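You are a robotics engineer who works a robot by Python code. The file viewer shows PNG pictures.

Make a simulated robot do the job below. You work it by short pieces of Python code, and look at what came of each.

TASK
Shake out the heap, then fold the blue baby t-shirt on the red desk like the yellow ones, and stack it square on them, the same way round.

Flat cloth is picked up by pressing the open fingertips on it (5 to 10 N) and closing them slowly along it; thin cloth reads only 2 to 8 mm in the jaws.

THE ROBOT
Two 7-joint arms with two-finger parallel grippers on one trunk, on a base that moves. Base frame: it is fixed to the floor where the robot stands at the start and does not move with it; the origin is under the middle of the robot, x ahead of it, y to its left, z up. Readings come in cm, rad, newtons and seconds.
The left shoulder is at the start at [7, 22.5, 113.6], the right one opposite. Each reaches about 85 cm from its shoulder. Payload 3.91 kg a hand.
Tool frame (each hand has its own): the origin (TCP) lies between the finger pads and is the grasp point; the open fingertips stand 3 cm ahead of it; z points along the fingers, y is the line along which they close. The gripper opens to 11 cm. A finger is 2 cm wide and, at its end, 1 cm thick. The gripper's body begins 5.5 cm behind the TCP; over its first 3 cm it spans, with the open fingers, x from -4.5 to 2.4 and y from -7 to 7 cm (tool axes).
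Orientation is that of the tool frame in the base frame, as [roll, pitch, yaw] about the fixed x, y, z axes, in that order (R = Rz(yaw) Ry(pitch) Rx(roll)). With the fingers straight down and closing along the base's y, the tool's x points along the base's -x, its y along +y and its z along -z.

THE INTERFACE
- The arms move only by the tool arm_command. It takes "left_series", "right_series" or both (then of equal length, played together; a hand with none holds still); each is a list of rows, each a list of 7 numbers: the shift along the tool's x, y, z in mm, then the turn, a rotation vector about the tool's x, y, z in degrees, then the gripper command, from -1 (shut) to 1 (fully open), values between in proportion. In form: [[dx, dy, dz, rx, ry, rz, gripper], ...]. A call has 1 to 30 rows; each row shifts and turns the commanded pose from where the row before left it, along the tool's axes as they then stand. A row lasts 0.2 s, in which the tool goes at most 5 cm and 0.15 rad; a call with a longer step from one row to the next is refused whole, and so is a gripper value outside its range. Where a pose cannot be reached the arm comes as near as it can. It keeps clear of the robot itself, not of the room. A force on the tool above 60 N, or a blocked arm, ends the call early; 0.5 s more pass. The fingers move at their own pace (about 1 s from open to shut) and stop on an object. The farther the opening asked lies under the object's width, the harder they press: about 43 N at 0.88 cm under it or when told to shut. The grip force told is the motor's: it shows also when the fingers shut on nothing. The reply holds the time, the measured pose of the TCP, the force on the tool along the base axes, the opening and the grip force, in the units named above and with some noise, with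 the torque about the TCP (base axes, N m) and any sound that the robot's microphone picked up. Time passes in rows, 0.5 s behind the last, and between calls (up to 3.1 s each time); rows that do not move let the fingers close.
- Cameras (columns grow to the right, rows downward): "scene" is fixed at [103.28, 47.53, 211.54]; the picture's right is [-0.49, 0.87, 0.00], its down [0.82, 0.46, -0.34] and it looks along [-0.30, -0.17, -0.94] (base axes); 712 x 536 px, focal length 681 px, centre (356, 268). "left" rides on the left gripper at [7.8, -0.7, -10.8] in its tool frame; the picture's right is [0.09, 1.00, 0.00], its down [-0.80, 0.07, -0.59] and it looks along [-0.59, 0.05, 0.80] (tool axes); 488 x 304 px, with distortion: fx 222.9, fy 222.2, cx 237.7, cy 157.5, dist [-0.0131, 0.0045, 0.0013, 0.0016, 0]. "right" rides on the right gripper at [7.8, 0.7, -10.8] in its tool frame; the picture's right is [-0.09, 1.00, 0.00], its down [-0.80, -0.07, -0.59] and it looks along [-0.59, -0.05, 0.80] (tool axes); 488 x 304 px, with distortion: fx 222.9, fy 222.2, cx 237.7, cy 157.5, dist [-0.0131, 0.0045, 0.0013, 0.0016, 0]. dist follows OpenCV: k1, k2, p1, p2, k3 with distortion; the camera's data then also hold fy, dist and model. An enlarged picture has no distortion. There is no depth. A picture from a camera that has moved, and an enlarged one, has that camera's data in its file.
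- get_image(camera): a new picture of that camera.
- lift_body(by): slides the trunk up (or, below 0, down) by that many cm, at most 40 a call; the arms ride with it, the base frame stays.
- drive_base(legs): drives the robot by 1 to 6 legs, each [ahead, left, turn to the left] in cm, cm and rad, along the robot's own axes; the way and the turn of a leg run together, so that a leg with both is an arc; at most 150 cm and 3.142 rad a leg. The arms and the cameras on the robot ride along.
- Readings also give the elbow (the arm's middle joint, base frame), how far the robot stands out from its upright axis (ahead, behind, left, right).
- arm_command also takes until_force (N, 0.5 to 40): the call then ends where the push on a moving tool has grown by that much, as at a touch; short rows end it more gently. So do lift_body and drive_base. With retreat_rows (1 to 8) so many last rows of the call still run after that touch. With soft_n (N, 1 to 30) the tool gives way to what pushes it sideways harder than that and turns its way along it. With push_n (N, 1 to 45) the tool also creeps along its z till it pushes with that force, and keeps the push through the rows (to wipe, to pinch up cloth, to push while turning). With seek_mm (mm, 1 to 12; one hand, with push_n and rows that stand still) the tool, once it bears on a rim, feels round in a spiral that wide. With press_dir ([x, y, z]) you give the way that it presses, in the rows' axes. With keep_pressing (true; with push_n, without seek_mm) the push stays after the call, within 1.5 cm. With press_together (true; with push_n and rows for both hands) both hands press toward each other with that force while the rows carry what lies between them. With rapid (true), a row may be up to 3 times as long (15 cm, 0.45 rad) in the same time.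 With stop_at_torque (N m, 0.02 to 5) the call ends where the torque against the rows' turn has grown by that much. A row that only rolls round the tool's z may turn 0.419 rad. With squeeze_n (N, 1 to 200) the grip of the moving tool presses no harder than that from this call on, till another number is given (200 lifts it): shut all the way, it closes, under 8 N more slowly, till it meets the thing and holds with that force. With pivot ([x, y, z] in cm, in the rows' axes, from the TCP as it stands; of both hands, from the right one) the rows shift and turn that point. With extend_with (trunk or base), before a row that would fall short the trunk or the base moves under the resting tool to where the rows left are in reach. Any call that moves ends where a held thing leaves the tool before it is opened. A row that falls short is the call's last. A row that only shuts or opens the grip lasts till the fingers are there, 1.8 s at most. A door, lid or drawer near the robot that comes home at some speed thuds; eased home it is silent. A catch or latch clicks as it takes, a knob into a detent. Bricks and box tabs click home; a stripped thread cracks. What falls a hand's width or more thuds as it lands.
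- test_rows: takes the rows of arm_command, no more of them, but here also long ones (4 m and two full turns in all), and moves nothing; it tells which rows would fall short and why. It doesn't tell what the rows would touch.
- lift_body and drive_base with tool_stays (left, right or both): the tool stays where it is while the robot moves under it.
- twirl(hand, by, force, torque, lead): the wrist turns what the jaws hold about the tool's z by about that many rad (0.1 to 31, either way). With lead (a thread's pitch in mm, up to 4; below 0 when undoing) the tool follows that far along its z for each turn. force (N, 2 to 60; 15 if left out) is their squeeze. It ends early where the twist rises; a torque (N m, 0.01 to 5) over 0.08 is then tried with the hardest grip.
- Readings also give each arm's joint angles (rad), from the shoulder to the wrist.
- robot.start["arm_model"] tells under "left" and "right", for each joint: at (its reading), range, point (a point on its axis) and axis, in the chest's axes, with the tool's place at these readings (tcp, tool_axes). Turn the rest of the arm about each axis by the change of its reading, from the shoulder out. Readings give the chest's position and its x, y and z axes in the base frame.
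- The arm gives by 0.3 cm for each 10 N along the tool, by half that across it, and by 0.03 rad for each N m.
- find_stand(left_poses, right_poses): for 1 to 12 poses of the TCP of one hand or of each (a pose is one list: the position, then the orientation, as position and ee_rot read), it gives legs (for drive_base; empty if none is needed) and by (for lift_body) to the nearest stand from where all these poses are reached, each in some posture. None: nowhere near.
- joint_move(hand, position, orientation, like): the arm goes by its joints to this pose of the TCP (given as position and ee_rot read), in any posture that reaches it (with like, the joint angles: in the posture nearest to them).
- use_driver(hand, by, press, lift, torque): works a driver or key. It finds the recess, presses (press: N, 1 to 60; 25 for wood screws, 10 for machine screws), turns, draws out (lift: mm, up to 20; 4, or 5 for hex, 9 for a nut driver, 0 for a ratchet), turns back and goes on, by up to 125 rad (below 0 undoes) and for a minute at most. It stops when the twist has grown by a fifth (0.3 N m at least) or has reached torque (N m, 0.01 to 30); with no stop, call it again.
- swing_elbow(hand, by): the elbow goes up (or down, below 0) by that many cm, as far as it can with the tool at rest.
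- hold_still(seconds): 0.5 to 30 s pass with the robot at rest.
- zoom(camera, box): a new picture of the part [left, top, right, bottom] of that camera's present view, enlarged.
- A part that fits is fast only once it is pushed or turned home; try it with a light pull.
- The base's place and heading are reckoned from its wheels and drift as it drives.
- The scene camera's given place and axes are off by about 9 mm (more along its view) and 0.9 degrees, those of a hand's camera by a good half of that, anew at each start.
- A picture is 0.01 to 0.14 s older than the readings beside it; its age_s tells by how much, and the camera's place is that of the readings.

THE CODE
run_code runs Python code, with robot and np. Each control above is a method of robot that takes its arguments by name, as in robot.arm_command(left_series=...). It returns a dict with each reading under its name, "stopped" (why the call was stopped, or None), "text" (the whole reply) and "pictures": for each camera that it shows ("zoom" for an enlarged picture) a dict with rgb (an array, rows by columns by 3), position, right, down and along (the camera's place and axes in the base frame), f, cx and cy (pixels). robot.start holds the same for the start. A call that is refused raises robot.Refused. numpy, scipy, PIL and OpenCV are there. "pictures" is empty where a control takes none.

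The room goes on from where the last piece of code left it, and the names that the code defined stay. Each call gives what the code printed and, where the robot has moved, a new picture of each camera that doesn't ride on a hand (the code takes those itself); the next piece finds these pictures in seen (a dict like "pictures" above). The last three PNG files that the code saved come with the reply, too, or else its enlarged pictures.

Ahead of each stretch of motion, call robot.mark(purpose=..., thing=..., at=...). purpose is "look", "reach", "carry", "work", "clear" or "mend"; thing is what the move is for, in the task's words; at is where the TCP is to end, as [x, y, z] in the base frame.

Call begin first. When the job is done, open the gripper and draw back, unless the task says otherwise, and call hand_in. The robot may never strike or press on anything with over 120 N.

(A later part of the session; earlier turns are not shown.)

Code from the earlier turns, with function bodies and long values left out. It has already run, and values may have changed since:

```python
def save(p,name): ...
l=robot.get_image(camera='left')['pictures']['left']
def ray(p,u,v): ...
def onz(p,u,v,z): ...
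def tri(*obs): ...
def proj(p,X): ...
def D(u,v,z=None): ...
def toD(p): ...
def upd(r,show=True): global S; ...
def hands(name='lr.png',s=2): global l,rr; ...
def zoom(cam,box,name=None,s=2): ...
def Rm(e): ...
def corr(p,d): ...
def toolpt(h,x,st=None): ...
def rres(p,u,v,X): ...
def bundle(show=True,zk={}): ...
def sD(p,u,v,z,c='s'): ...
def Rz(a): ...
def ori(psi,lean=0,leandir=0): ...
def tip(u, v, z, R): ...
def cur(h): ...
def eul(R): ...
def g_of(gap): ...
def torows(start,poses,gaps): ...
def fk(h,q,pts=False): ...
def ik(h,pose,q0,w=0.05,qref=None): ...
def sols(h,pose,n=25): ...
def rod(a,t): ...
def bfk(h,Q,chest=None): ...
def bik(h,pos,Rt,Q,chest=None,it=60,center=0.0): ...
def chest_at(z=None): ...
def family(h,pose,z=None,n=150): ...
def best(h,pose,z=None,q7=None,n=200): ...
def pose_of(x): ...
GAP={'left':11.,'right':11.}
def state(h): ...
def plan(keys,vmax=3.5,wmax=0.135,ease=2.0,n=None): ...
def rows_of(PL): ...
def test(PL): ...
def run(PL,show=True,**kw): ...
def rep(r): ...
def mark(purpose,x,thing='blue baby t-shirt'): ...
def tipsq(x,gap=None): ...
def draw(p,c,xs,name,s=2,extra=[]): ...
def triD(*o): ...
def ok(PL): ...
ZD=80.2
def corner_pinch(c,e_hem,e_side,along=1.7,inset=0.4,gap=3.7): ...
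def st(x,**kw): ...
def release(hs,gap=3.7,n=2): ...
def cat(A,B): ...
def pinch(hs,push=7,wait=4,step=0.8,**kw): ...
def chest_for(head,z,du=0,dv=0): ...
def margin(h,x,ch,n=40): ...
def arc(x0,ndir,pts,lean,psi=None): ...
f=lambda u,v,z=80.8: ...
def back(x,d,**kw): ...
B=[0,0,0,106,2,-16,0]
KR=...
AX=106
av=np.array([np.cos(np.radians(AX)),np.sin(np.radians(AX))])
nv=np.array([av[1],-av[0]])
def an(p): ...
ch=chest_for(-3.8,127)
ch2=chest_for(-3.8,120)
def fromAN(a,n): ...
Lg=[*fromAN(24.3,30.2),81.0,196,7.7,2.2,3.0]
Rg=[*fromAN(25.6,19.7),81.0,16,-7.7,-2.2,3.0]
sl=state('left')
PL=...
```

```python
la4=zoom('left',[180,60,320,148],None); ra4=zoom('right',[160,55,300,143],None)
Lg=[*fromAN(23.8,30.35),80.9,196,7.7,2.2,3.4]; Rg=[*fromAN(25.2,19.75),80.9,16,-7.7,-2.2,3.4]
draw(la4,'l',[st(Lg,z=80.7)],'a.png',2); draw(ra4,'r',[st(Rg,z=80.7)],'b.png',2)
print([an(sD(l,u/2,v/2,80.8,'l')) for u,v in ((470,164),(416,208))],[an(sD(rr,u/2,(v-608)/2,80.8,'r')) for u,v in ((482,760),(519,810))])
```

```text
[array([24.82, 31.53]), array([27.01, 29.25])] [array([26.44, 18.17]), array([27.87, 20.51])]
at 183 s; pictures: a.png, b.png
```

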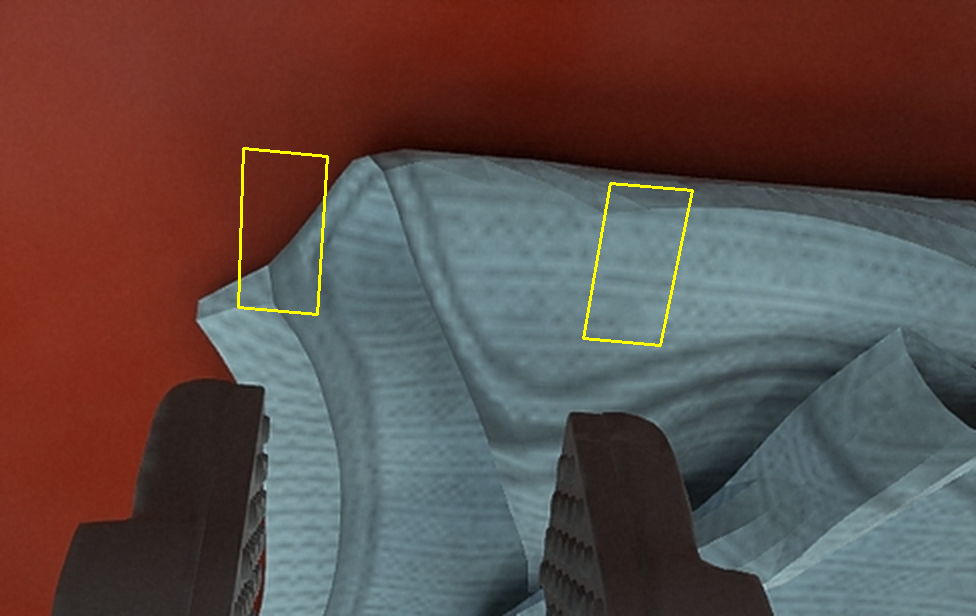

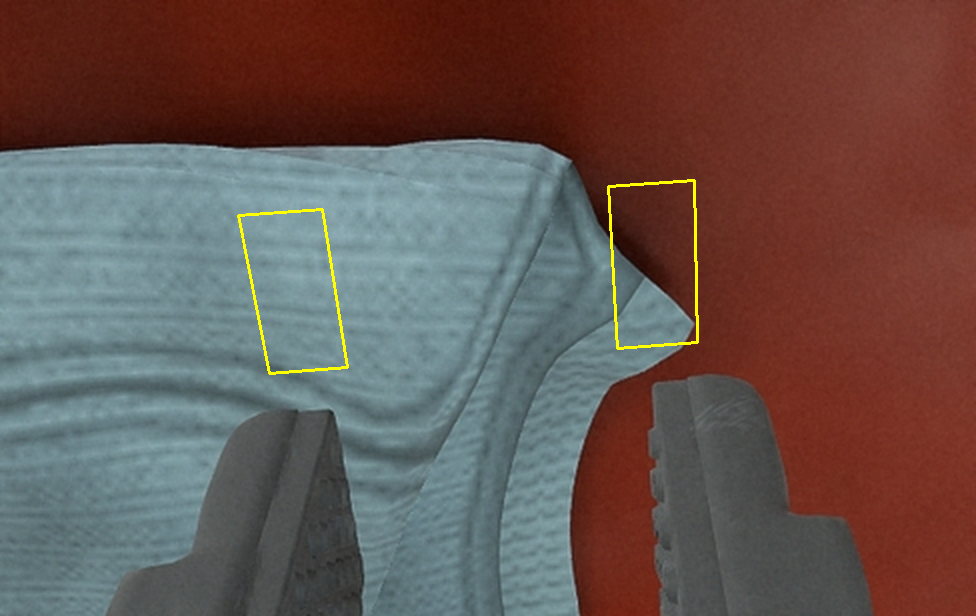

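```python
Lg=[*fromAN(24.15,30.5),80.9,196,7.7,2.2,3.2]; Rg=[*fromAN(25.45,19.4),80.9,16,-7.7,-2.2,3.2]
PL=plan({'left':[Lg],'right':[Rg]},vmax=1.5)
if ok(PL):
    mark('reach',Lg); r=run(PL); r=pinch(['left','right'],step=0.7); hands(); zs=zoom('scene',[270,340,530,535],'a.png',1.5)
```

```text
5 rows: every row is in reach
t 185.5 stopped: None chest z 127.2 
  left [ 22.64  31.63  80.89 196.1    7.71   2.2 ] gap 3.23 gf 0.0 F [-0.2, 1.2, -1.6] q [ 1.59  0.56 -2.19  1.44 -1.01  0.22 -0.33]
  right [11.69 29.74 80.94 16.07 -7.73 -2.13] gap 3.25 gf 0.0 F [-1.8, 0.3, 0.0] q [ 1.29 -0.34 -1.88  1.16 -1.22 -0.29  2.73]
t 193.7 stopped: None chest z 127.2 
  left [ 22.65  31.51  80.41 196.13   7.49   2.56] gap 0.42 gf 5.9 F [0.0, 2.9, 6.6] q [ 1.57  0.56 -2.19  1.42 -0.99  0.21 -0.34]
  right [11.79 29.84 80.5  15.68 -7.72 -2.19] gap 0.42 gf 7.5 F [-0.6, 1.0, 7.3] q [ 1.28 -0.35 -1.88  1.13 -1.2  -0.29  2.72]
at 194 s; pictures: scene, lr.png, a.png
```

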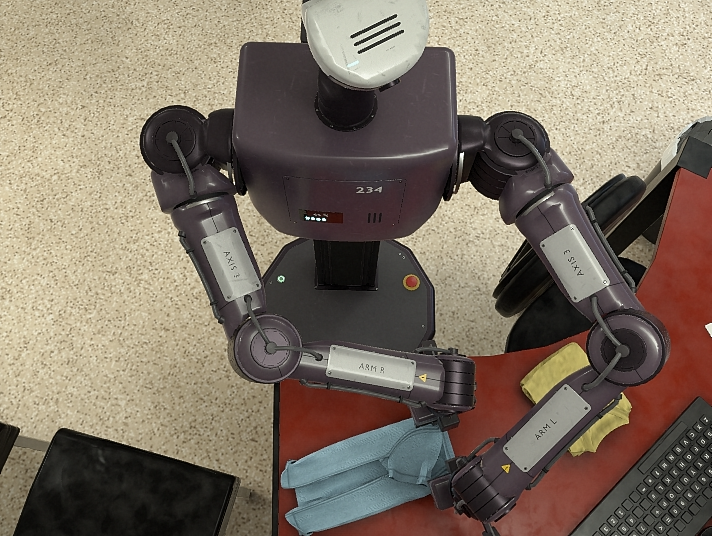

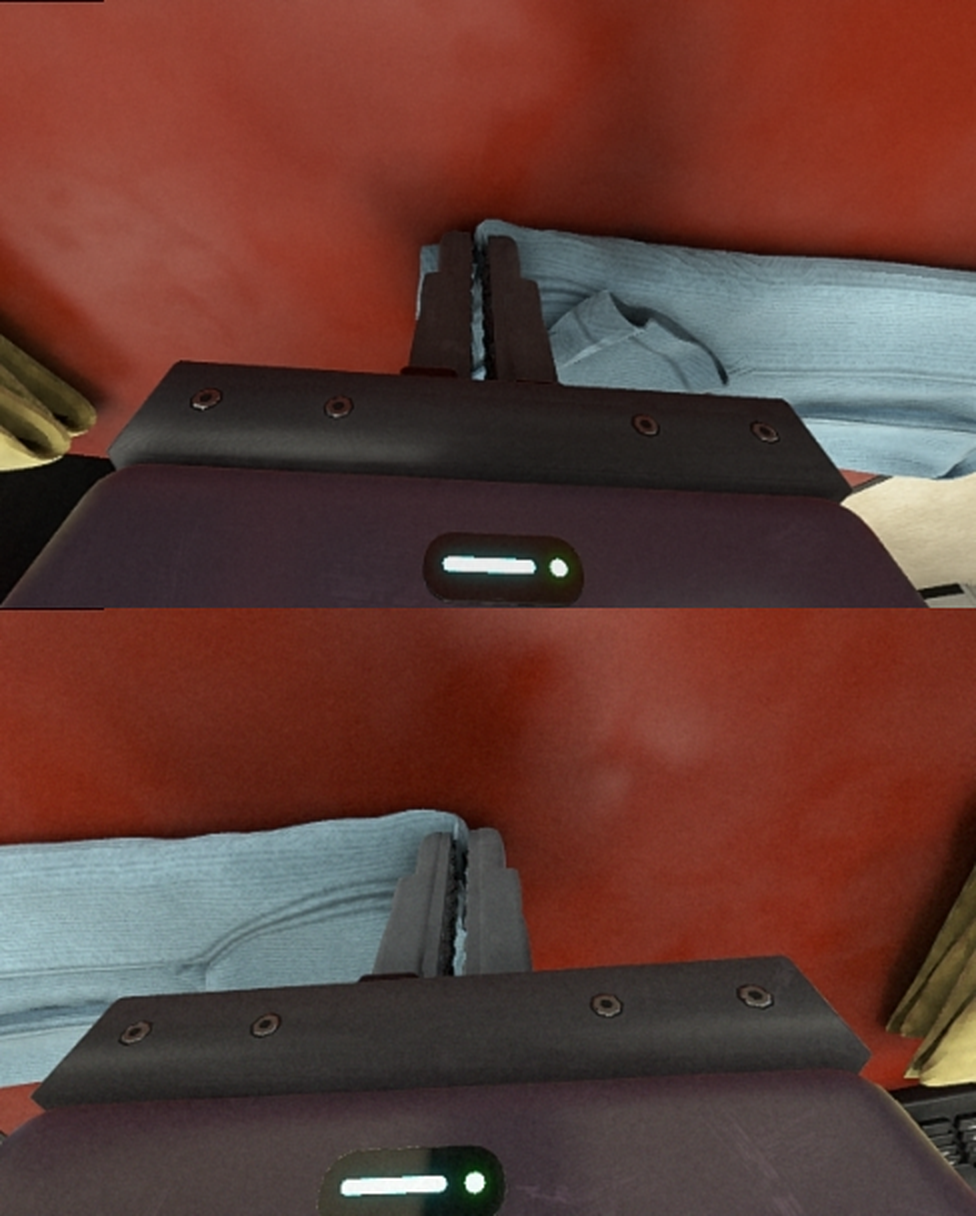

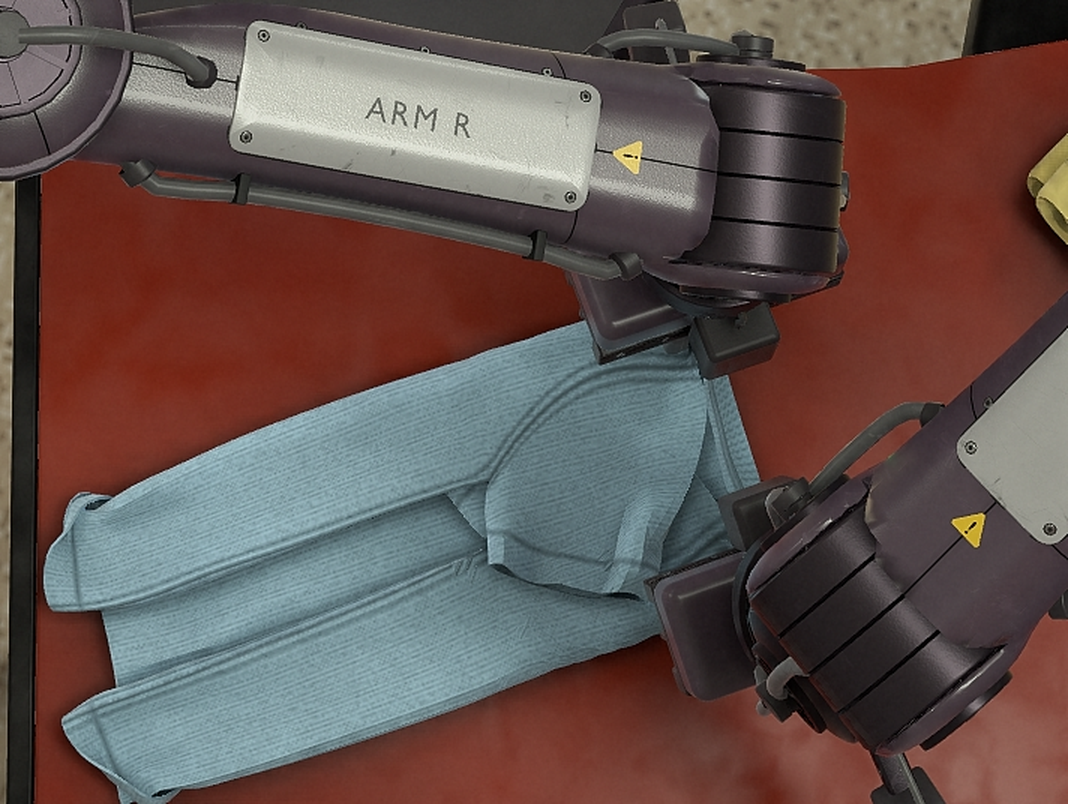

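```python
sl,sr=state('left'),state('right')
def leanAN(la,ln_): return la*av+ln_*nv
prof=[(0.055,4.0),(0.22,8.3),(0.48,10.3),(0.73,8.8),(0.92,5.3),(1.0,2.7)]
KL=[];KR=[]
for t_,z in prof:
    al=an(sl); ar=an(sr)
    KL.append([*fromAN(al[0]+(-3.3-al[0])*t_,al[1]),ZD+z,196,*leanAN(5*t_,8-4*t_),0])
    KR.append([*fromAN(ar[0]+(-2.5-ar[0])*t_,ar[1]),ZD+z,16,*leanAN(-15*min(1,2*t_),-8-5*t_),0])
PL=plan({'left':KL,'right':KR},vmax=2.2,wmax=0.08)
print(KL[-1],KR[-1])
if ok(PL):
    mark('work',KL[-1]); r=run(PL); hands(); zs=zoom('scene',[270,340,530,535],'a.png',1.5)
```

```text
[np.float64(30.18780983318435), np.float64(5.223227037486689), 82.9, 196, np.float64(2.4668600046682805), np.float64(5.908857902959591), 0] [np.float64(19.48591107212394), np.float64(2.9867464975839972), 82.9, 16, np.float64(-8.36184170994316), np.float64(-18.00221106469577), 0]
19 rows: every row is in reach
t 198.8 stopped: None chest z 127.29 
  left [ 30.14   5.35  82.29 195.85   2.67   5.31] gap 0.4 gf 4.7 F [-1.1, 1.0, 0.2] q [ 1.42 -0.27 -2.18  0.55 -1.06  0.48 -0.25]
  right [ 19.48   3.01  82.63  15.8   -8.49 -18.35] gap 0.42 gf 6.9 F [0.1, 0.3, -1.1] q [ 1.29  0.72 -1.77  1.73 -0.87 -0.18  2.13]
at 199 s; pictures: scene, lr.png, a.png
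```

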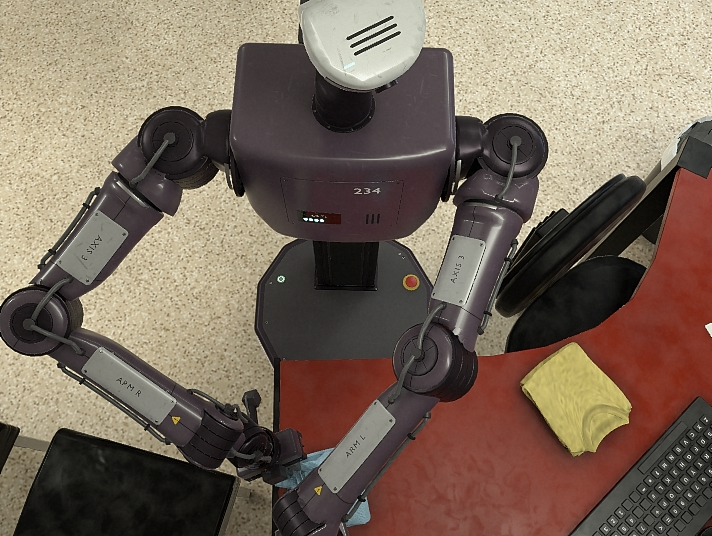

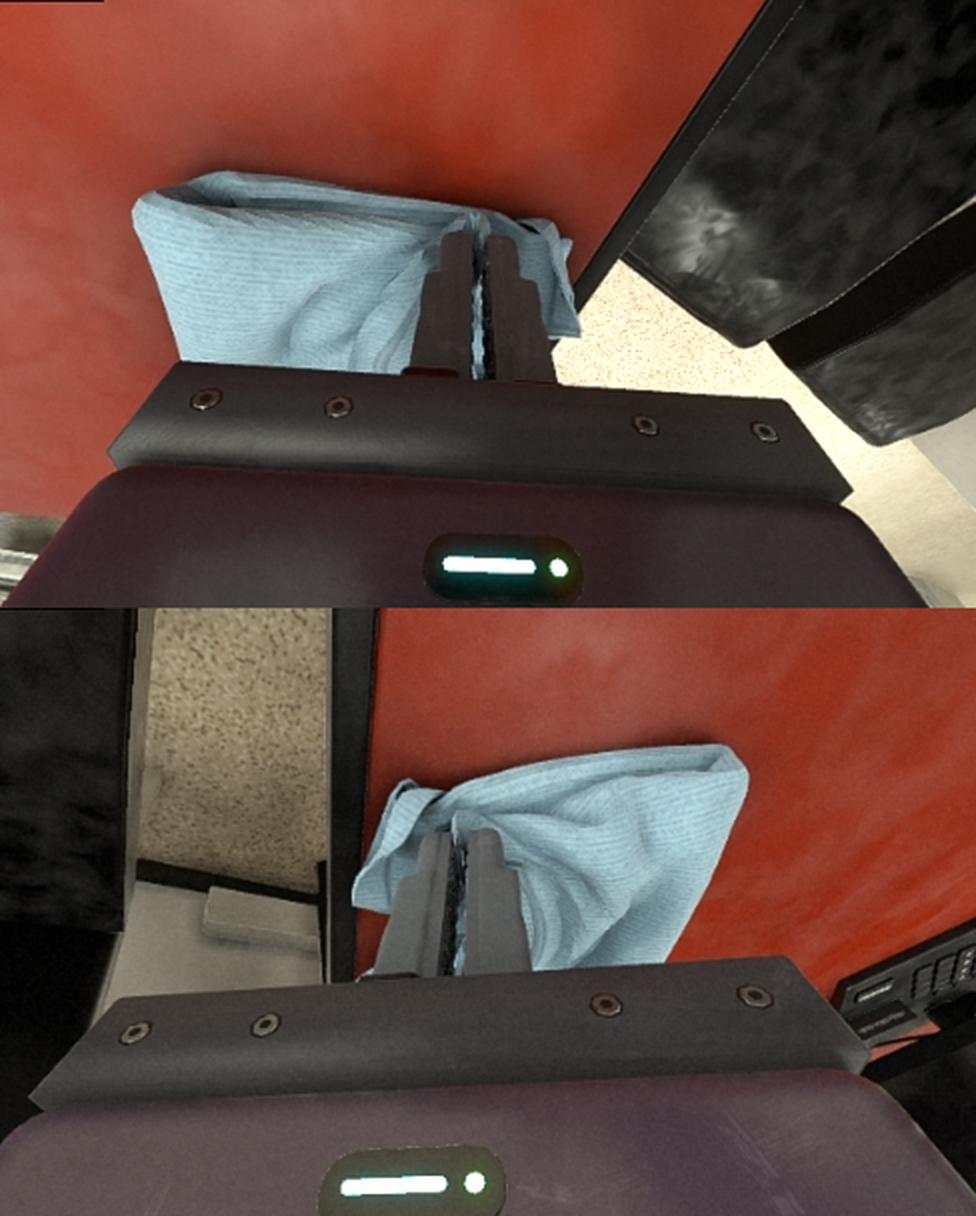

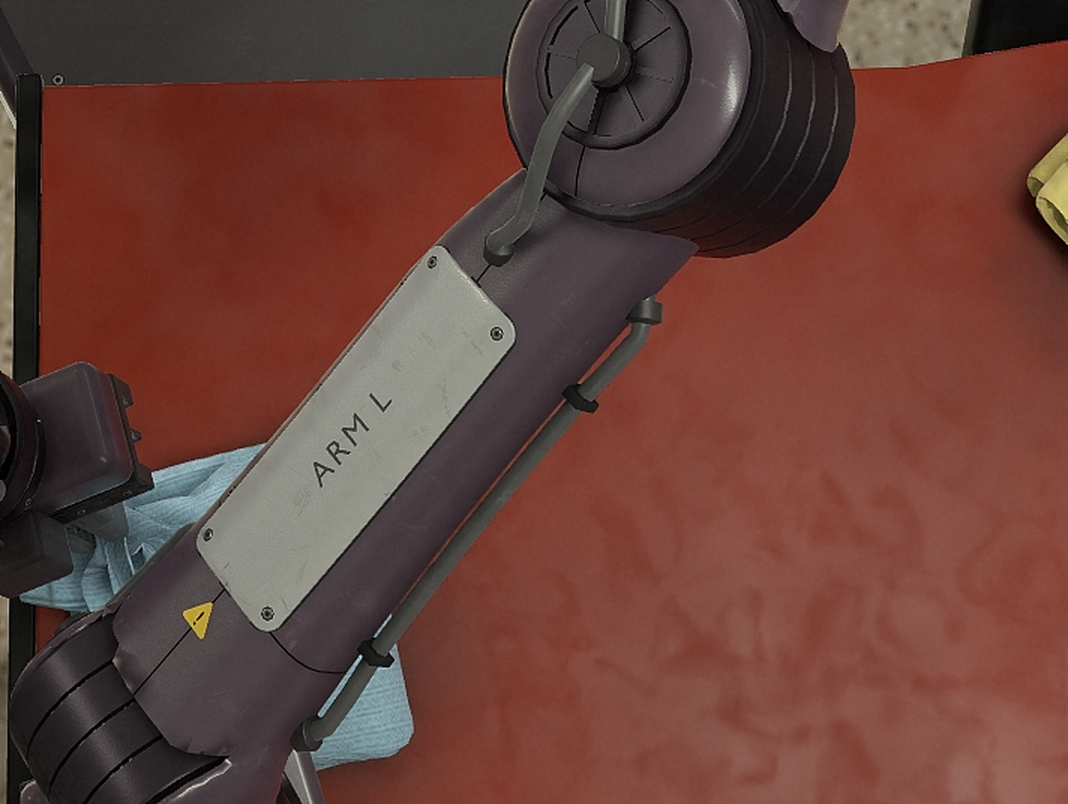

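```python
print('crease far',an(triD(('s',zs,413/1.5,735/1.5),('l',l,133/2,205/2))[0]),triD(('s',zs,413/1.5,735/1.5),('l',l,133/2,205/2)))
print('crease',[an(sD(zs,u/1.5,v/1.5,81.8)) for u,v in ((413,730),(391,616))],[an(sD(l,u/2,v/2,81.8,'l')) for u,v in ((133,205),(180,360))],[an(sD(rr,u/2,(v-608)/2,81.8,'r')) for u,v in ((748,775),(667,962))])
print('hem tips',an(sD(zs,20/1.5,598/1.5,81.2)),an(sD(l,580/2,337/2,81.2,'l')),an(sD(rr,352/2,(905-608)/2,81.2,'r')))
print('hem corners',an(sD(l,540/2,220/2,81.2,'l')),an(sD(rr,408/2,(780-608)/2,81.2,'r')))
print('sides',[an(sD(l,u/2,v/2,80.8,'l')) for u,v in ((225,172),(400,197))],[an(sD(rr,u/2,(v-608)/2,80.8,'r')) for u,v in ((715,744),(530,763))])
print('hands',an(state('left')),an(state('right')))
a=zoom('left',[55,70,305,200],'a.png',2.5); b=zoom('right',[160,55,390,190],'b.png',2.5)
```

```text
crease far [ 7.68 32.16] (array([28.79, 16.25, 82.5 ]), [0.14, 0.14])
crease [array([ 7.86, 32.09]), array([ 8.47, 27.32])] [array([ 8.07, 31.67]), array([ 8.96, 24.37])] [array([ 9.33, 19.52]), array([ 9.43, 32.14])]
hem tips [-6.86 21.36] [-8.51 25.58] [-6.89 21.84]
hem corners [-5.51 31.47] [-3.8  17.08]
sides [array([ 5.36, 32.5 ]), array([-0.42, 31.9 ])] [array([ 8.16, 18.48]), array([ 0.52, 17.64])]
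hands [-3.17 30.45] [-2.48 19.55]
at 199 s; pictures: a.png, b.png
```

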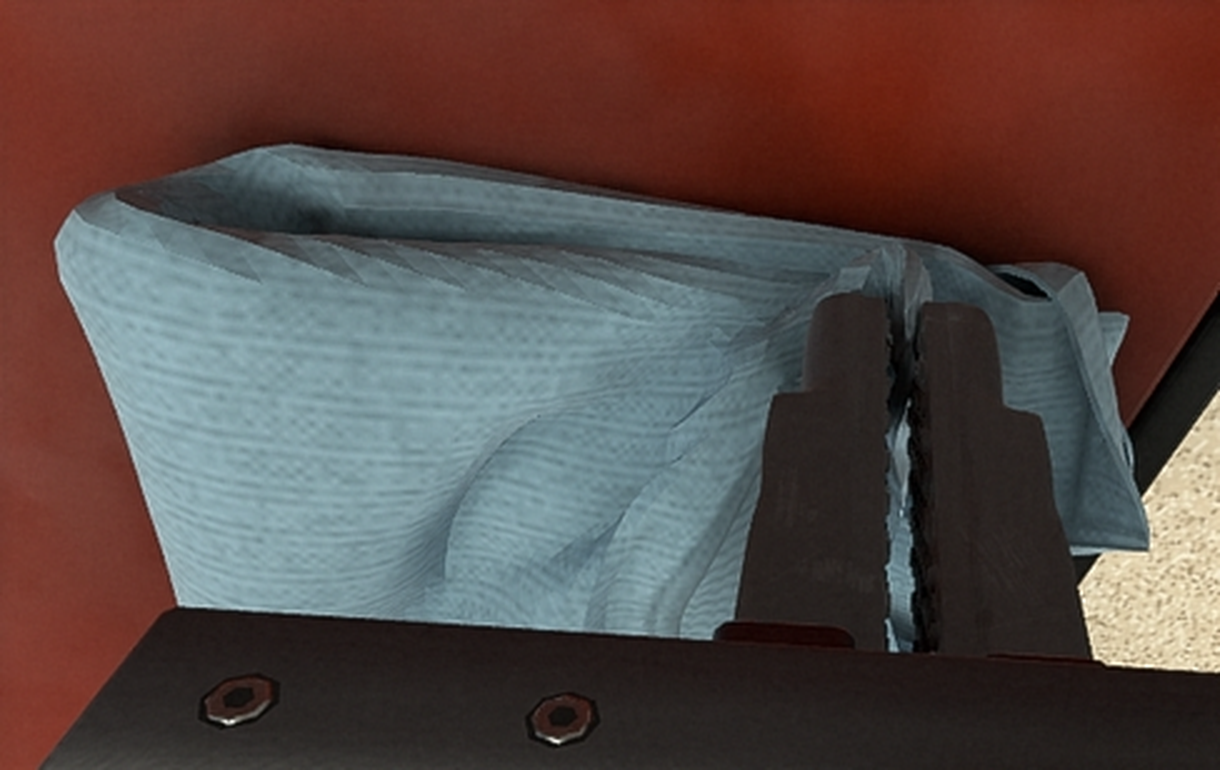

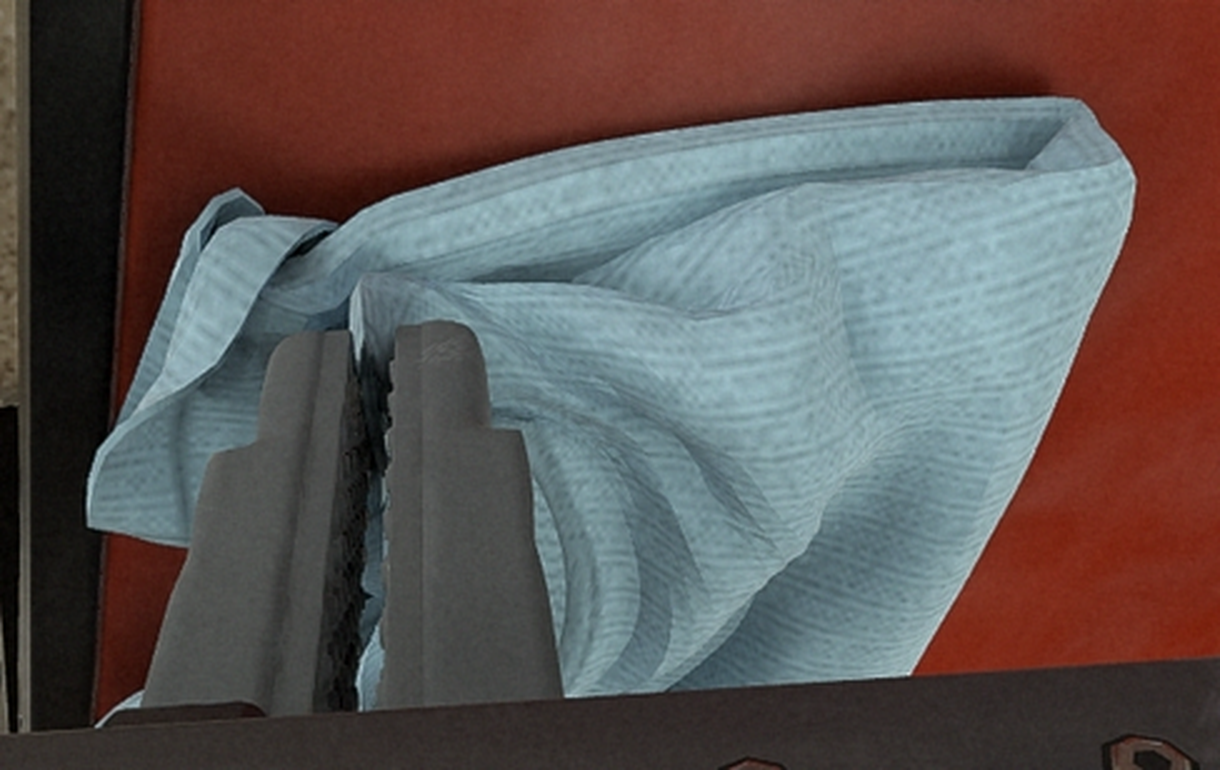

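```python
sl,sr=state('left'),state('right')
Le=[*fromAN(-5.7,30.5),82.8,196,*leanAN(9,3),0]; Re=[*fromAN(-4.9,19.3),82.8,16,*leanAN(-18,-13),0]
PL=plan({'left':[Le],'right':[Re]},vmax=0.7,wmax=0.05)
if ok(PL):
    mark('work',Le); r=run(PL); hands(); zs=zoom('scene',[270,340,530,535],'c.png',1.5)
    a=zoom('left',[45,70,305,200],'a.png',2.5); b=zoom('right',[160,55,400,190],'b.png',2.5)
```

```text
6 rows: every row is in reach
t 200.4 stopped: None chest z 127.22 
  left [ 30.84   2.97  82.82 195.93   0.4    9.5 ] gap 0.4 gf 5.0 F [-1.2, 0.7, -1.5] q [ 1.43 -0.24 -2.12  0.58 -1.    0.42 -0.23]
  right [ 19.86   0.61  82.78  16.17  -7.25 -20.57] gap 0.42 gf 7.3 F [-0.7, 1.6, 0.4] q [ 1.31  0.79 -1.79  1.72 -0.84 -0.09  2.07]
at 202 s; pictures: scene, c.png, a.png, b.png
```

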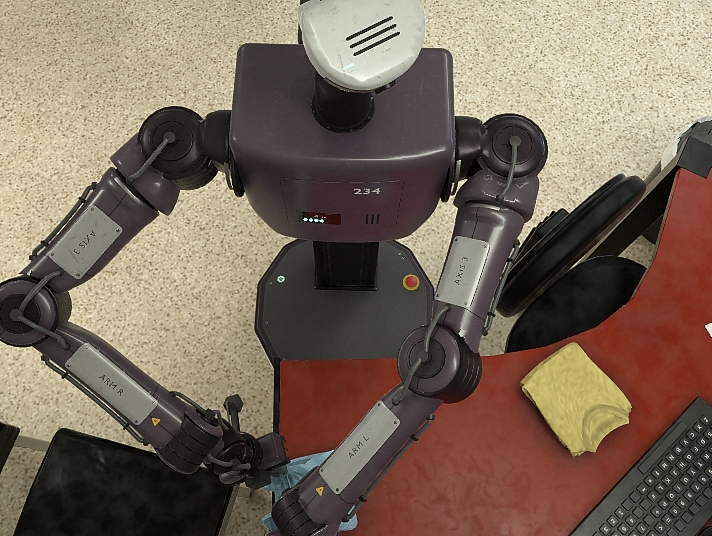

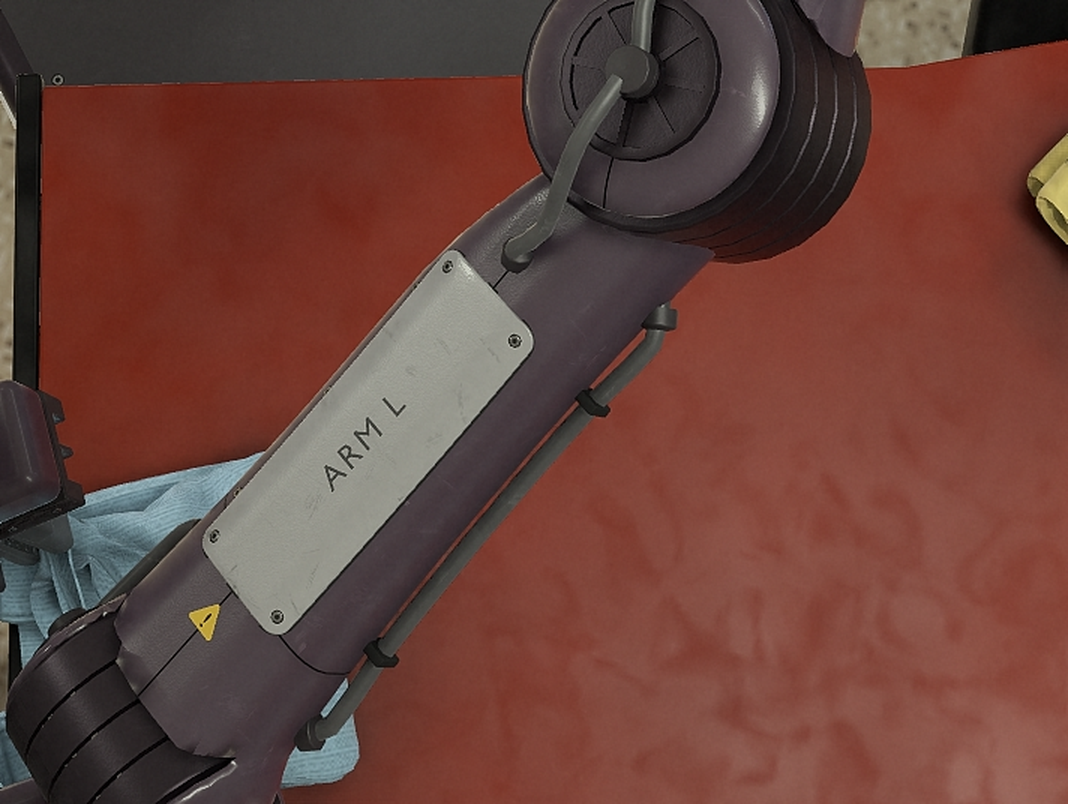

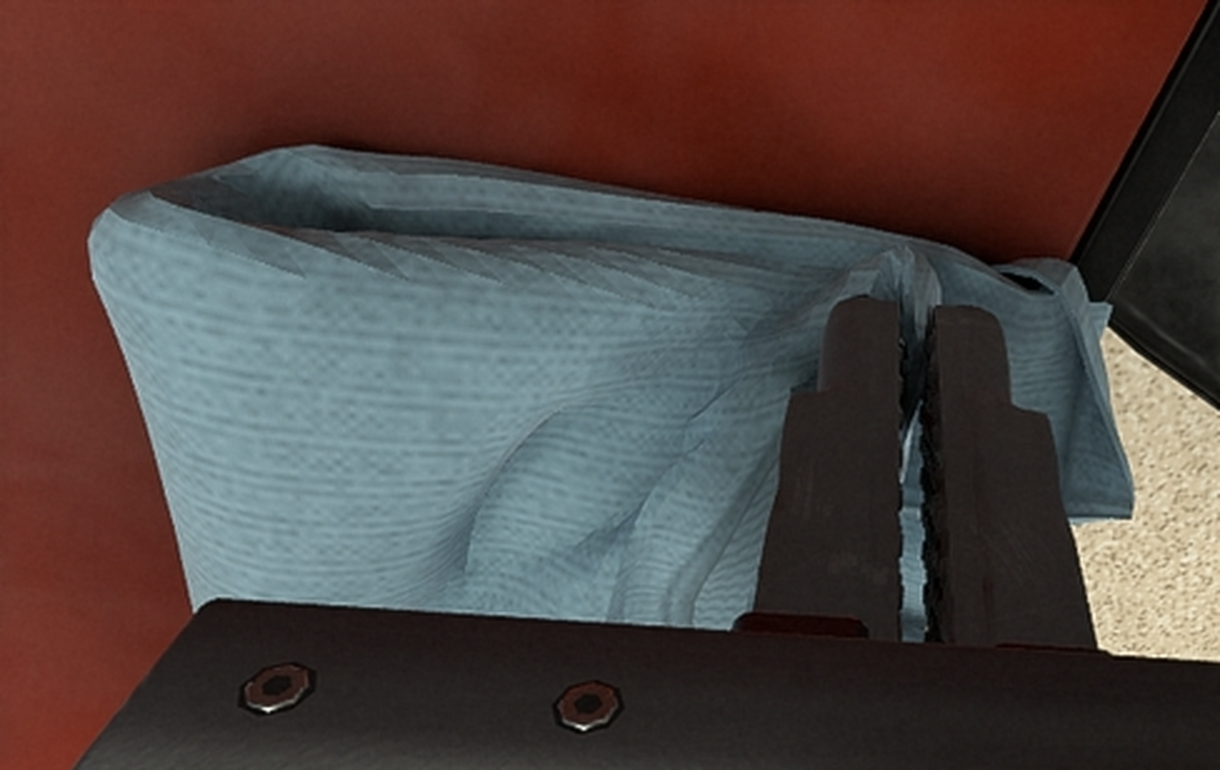

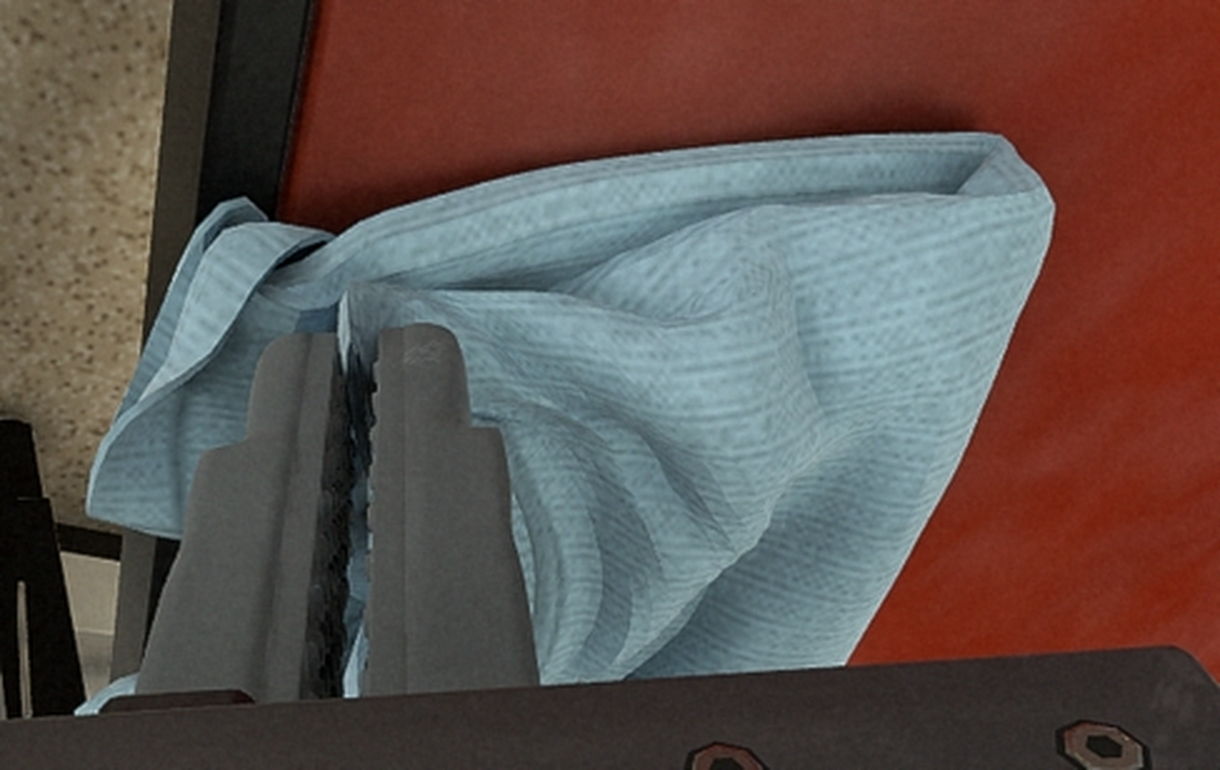

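```python
sl=state('left')
Lp=[*fromAN(3.2,25.2),83.2,286,*leanAN(12,0),8]
rel={'left':np.array([st(sl,gap=2.6),st(sl,gap=2.6,dz=0.2)])}; GAP['left']=2.6
PL=cat(rel,plan({'left':[st(sl,dz=3.5,gap=2.6),[*fromAN(0.5,28.5),87,235,*leanAN(12,2),5],st(Lp,z=85.5,psi=280),Lp]},vmax=1.6))
if ok(PL):
    mark('work',Lp); r=run(PL); hands(); zs=zoom('scene',[250,400,430,535],'a.png',1.5)
```

```text
19 rows: every row is in reach
t 207.2 stopped: None chest z 127.26 
  left [ 23.33   9.91  83.15 286.16  -3.25  11.53] gap 7.96 gf 0.1 F [-0.6, 1.2, -1.5] q [ 1.28  0.3  -1.65  1.37 -1.13 -0.2   1.35]
  right [ 19.87   0.62  82.79  16.16  -7.29 -20.46] gap 0.4 gf 6.7 F [-0.7, 0.1, -0.5] q [ 1.31  0.79 -1.79  1.71 -0.84 -0.09  2.07]
at 208 s; pictures: scene, lr.png, a.png
```

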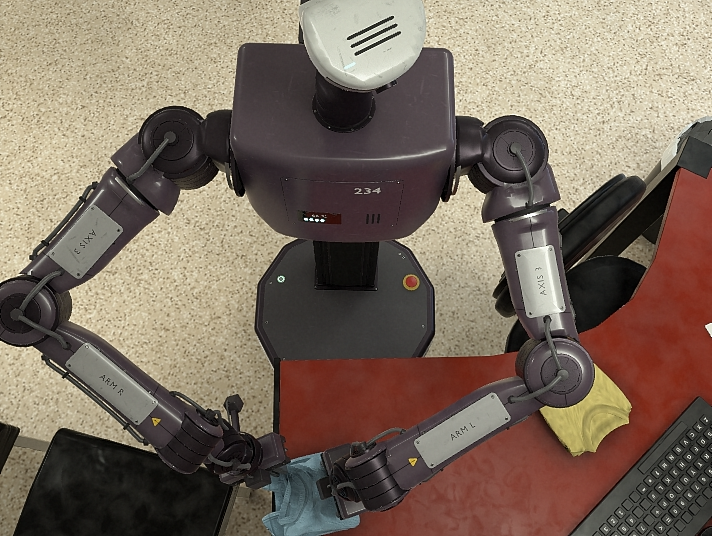

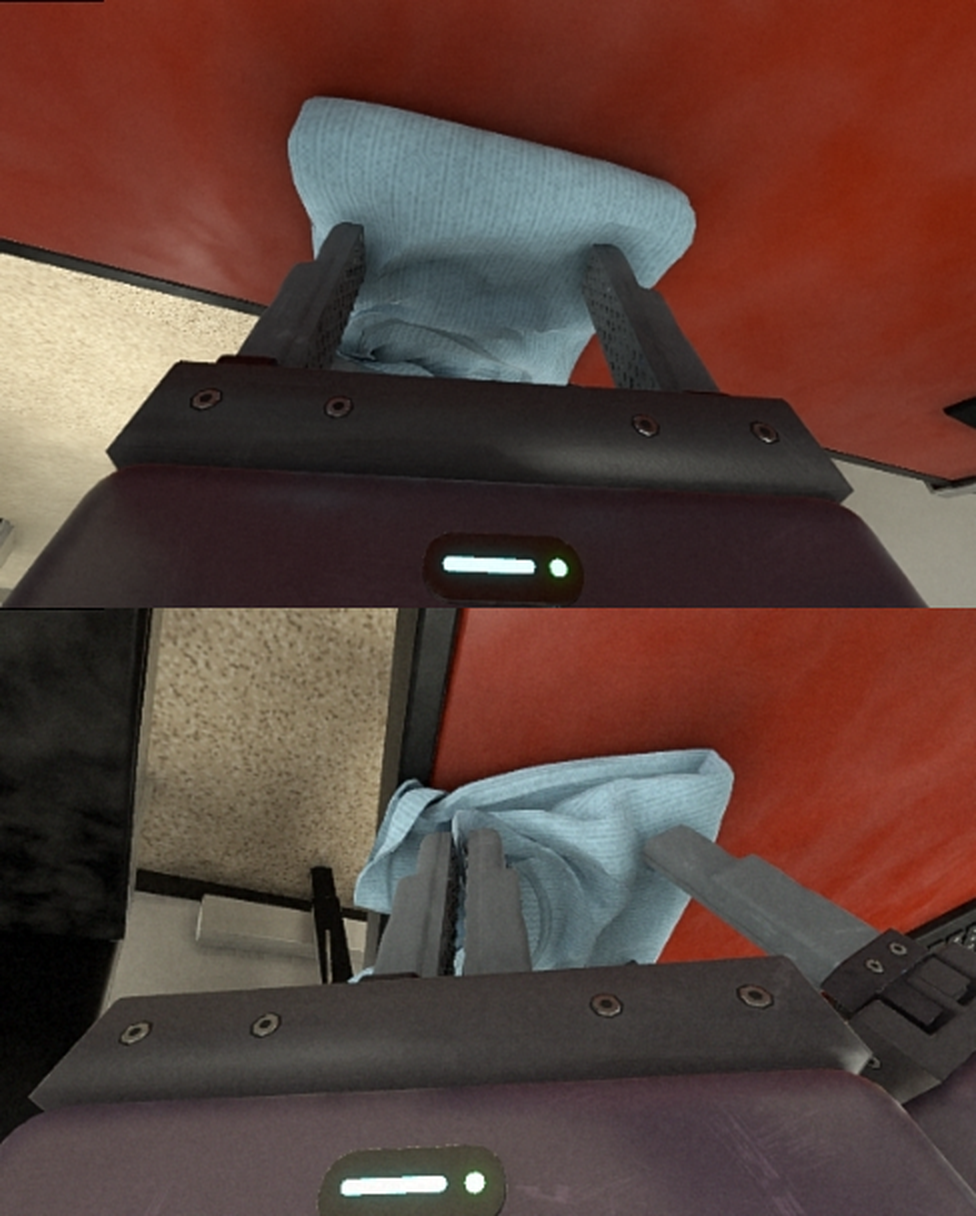

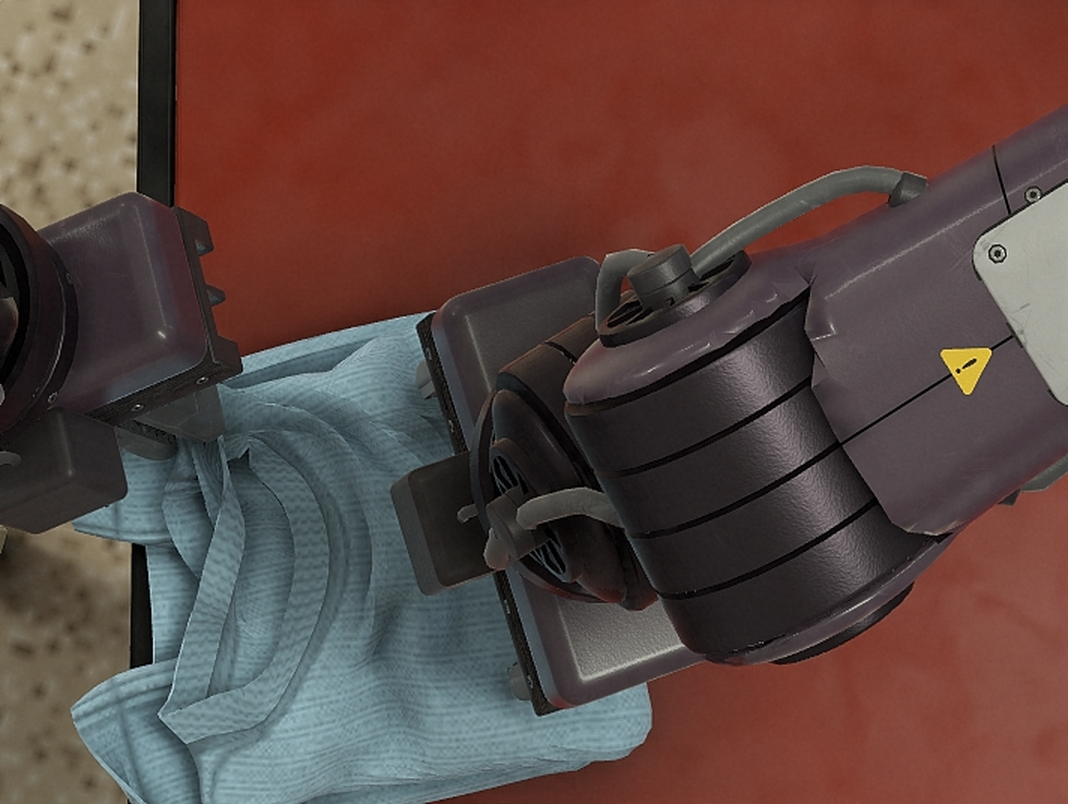

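```python
r=run(plan({'left':[st(state('left'),z=81.1)]},vmax=0.8),show=False)
r=robot.arm_command(left_series=[[0,0,0,0,0,0,g_of(8)]]*6,push_n=5,keep_pressing=True); upd(r,False); rep(r)
Re=[*fromAN(-6.3,19.0),82.5,16,*leanAN(-22,-13),0]
PL=plan({'right':[Re]},vmax=0.5,wmax=0.05)
if ok(PL):
    mark('work',Re); r=run(PL); hands(); zs=zoom('scene',[250,400,430,535],'a.png',1.5)
```

```text
t 213.9 stopped: None chest z 127.26 
  left [ 23.45   9.91  81.1  286.24  -3.43  11.47] gap 7.96 gf 0.1 F [-2.3, 1.1, 4.0] q [ 1.24  0.29 -1.67  1.32 -1.09 -0.21  1.31]
  right [ 19.84   0.66  82.81  16.16  -7.29 -20.46] gap 0.4 gf 7.2 F [-0.7, 0.1, -0.5] q [ 1.31  0.78 -1.79  1.71 -0.84 -0.08  2.07]
6 rows: every row is in reach
t 215.4 stopped: None chest z 127.26 
  left [ 23.42   9.86  81.1  286.24  -3.47  11.58] gap 7.96 gf 0.4 F [-1.6, 1.2, 4.1] q [ 1.24  0.29 -1.67  1.32 -1.09 -0.21  1.31]
  right [ 19.95  -0.84  82.53  16.14  -6.41 -24.76] gap 0.42 gf 7.1 F [-0.7, 0.5, -0.6] q [ 1.28  0.84 -1.78  1.68 -0.79  0.02  1.99]
at 216 s; pictures: scene, lr.png, a.png
```

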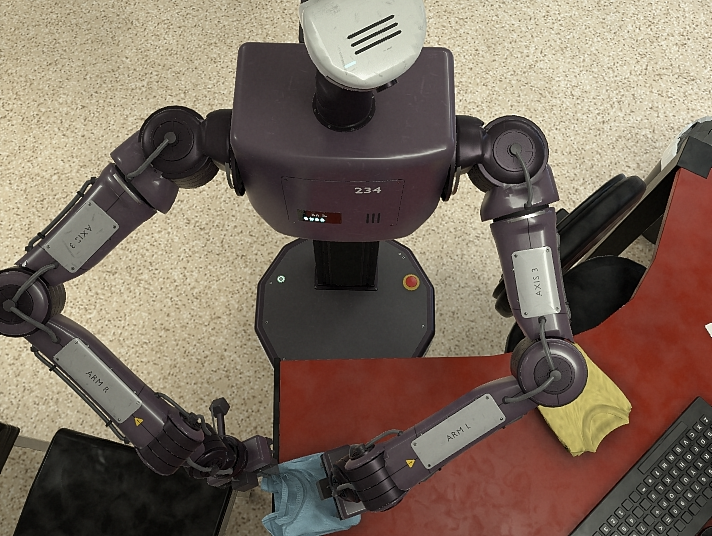

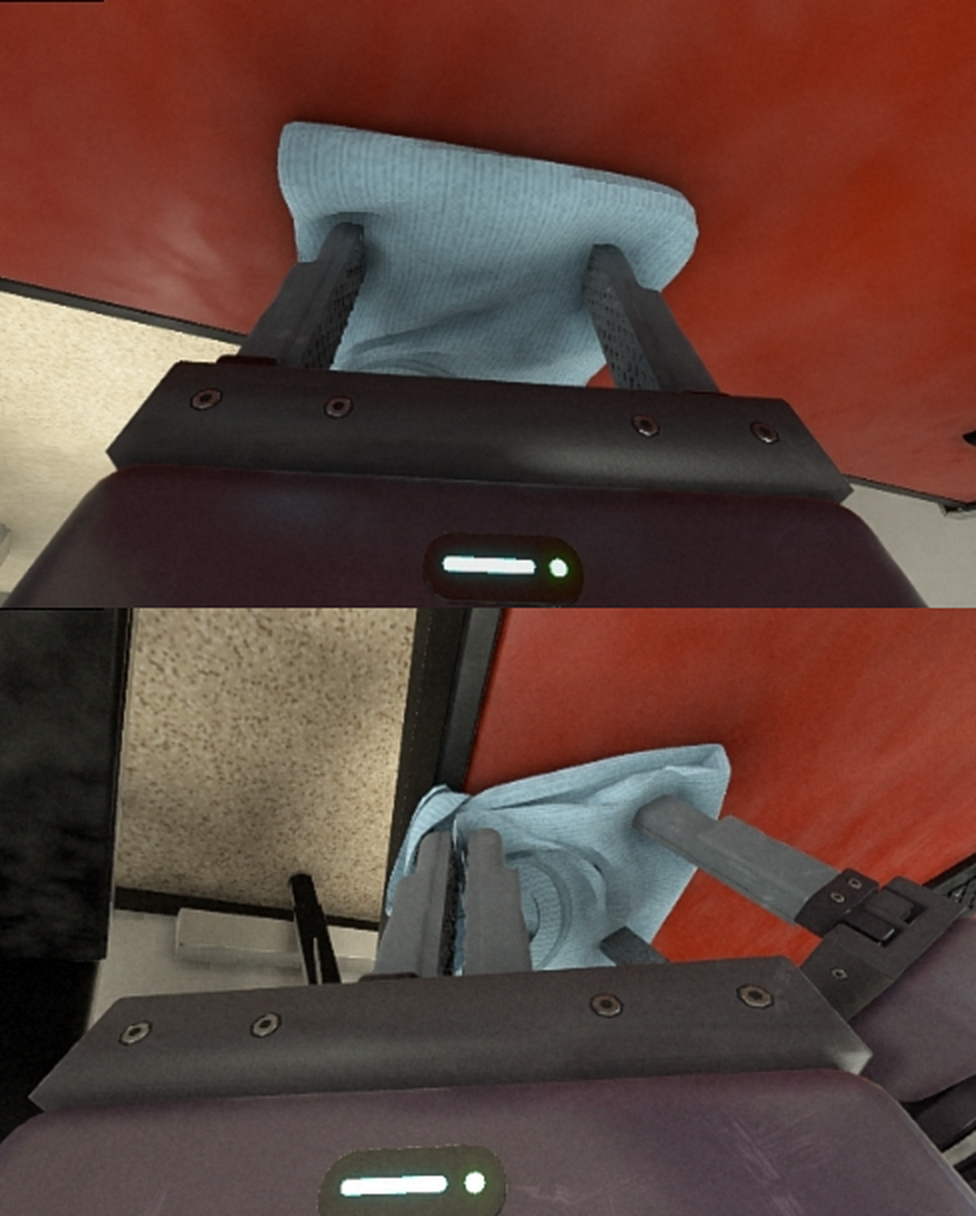

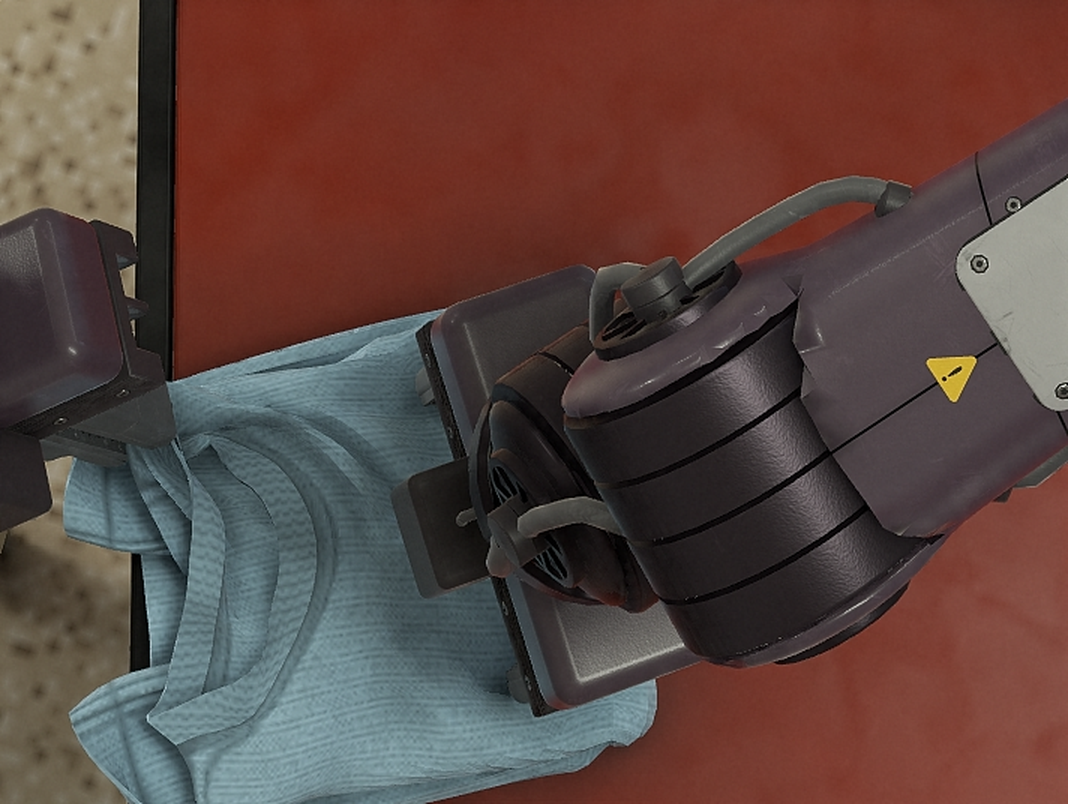

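```python
sr=state('right')
rel={'right':np.array([st(sr,gap=2.6,dz=0.2),st(sr,gap=2.6,dz=0.3,dv=-0.4)])}; GAP['right']=2.6
PL=cat(rel,plan({'right':[st(sr,dz=3,dv=-2.2,gap=2.6),[21,-3,88,50,-4,-18,3]]},vmax=1.6))
if ok(PL):
    mark('clear',PL['right'][-1]); r=run(PL); zs=zoom('scene',[240,420,400,535],'a.png',1.5)
sl=state('left'); KL=[]
for t_,(u_,v_) in ((0.12,(23.0,12.8)),(0.55,(20.8,15.6)),(1,(18.1,17.0))):
    d=np.radians(62*t_); KL.append([u_,v_,sl[2],sl[3]+62*t_,*(Rz(d)[:2,:2]@sl[4:6]),8])
PL=plan({'left':KL},vmax=0.9,wmax=0.07); ok(PL)
```

```text
12 rows: every row is in reach
t 219.3 stopped: None chest z 127.11 
  left [ 23.42   9.88  81.09 286.24  -3.43  11.47] gap 7.96 gf 0.6 F [-1.7, 1.2, 4.5] q [ 1.24  0.29 -1.67  1.32 -1.09 -0.21  1.31]
  right [ 21.06  -3.05  87.99  50.05  -4.16 -18.12] gap 2.92 gf 0.0 F [-1.2, 0.0, 0.2] q [ 1.5   0.82 -1.84  1.72 -0.98  0.07  1.52]
19 rows: every row is in reach
at 219 s; pictures: scene, a.png
```

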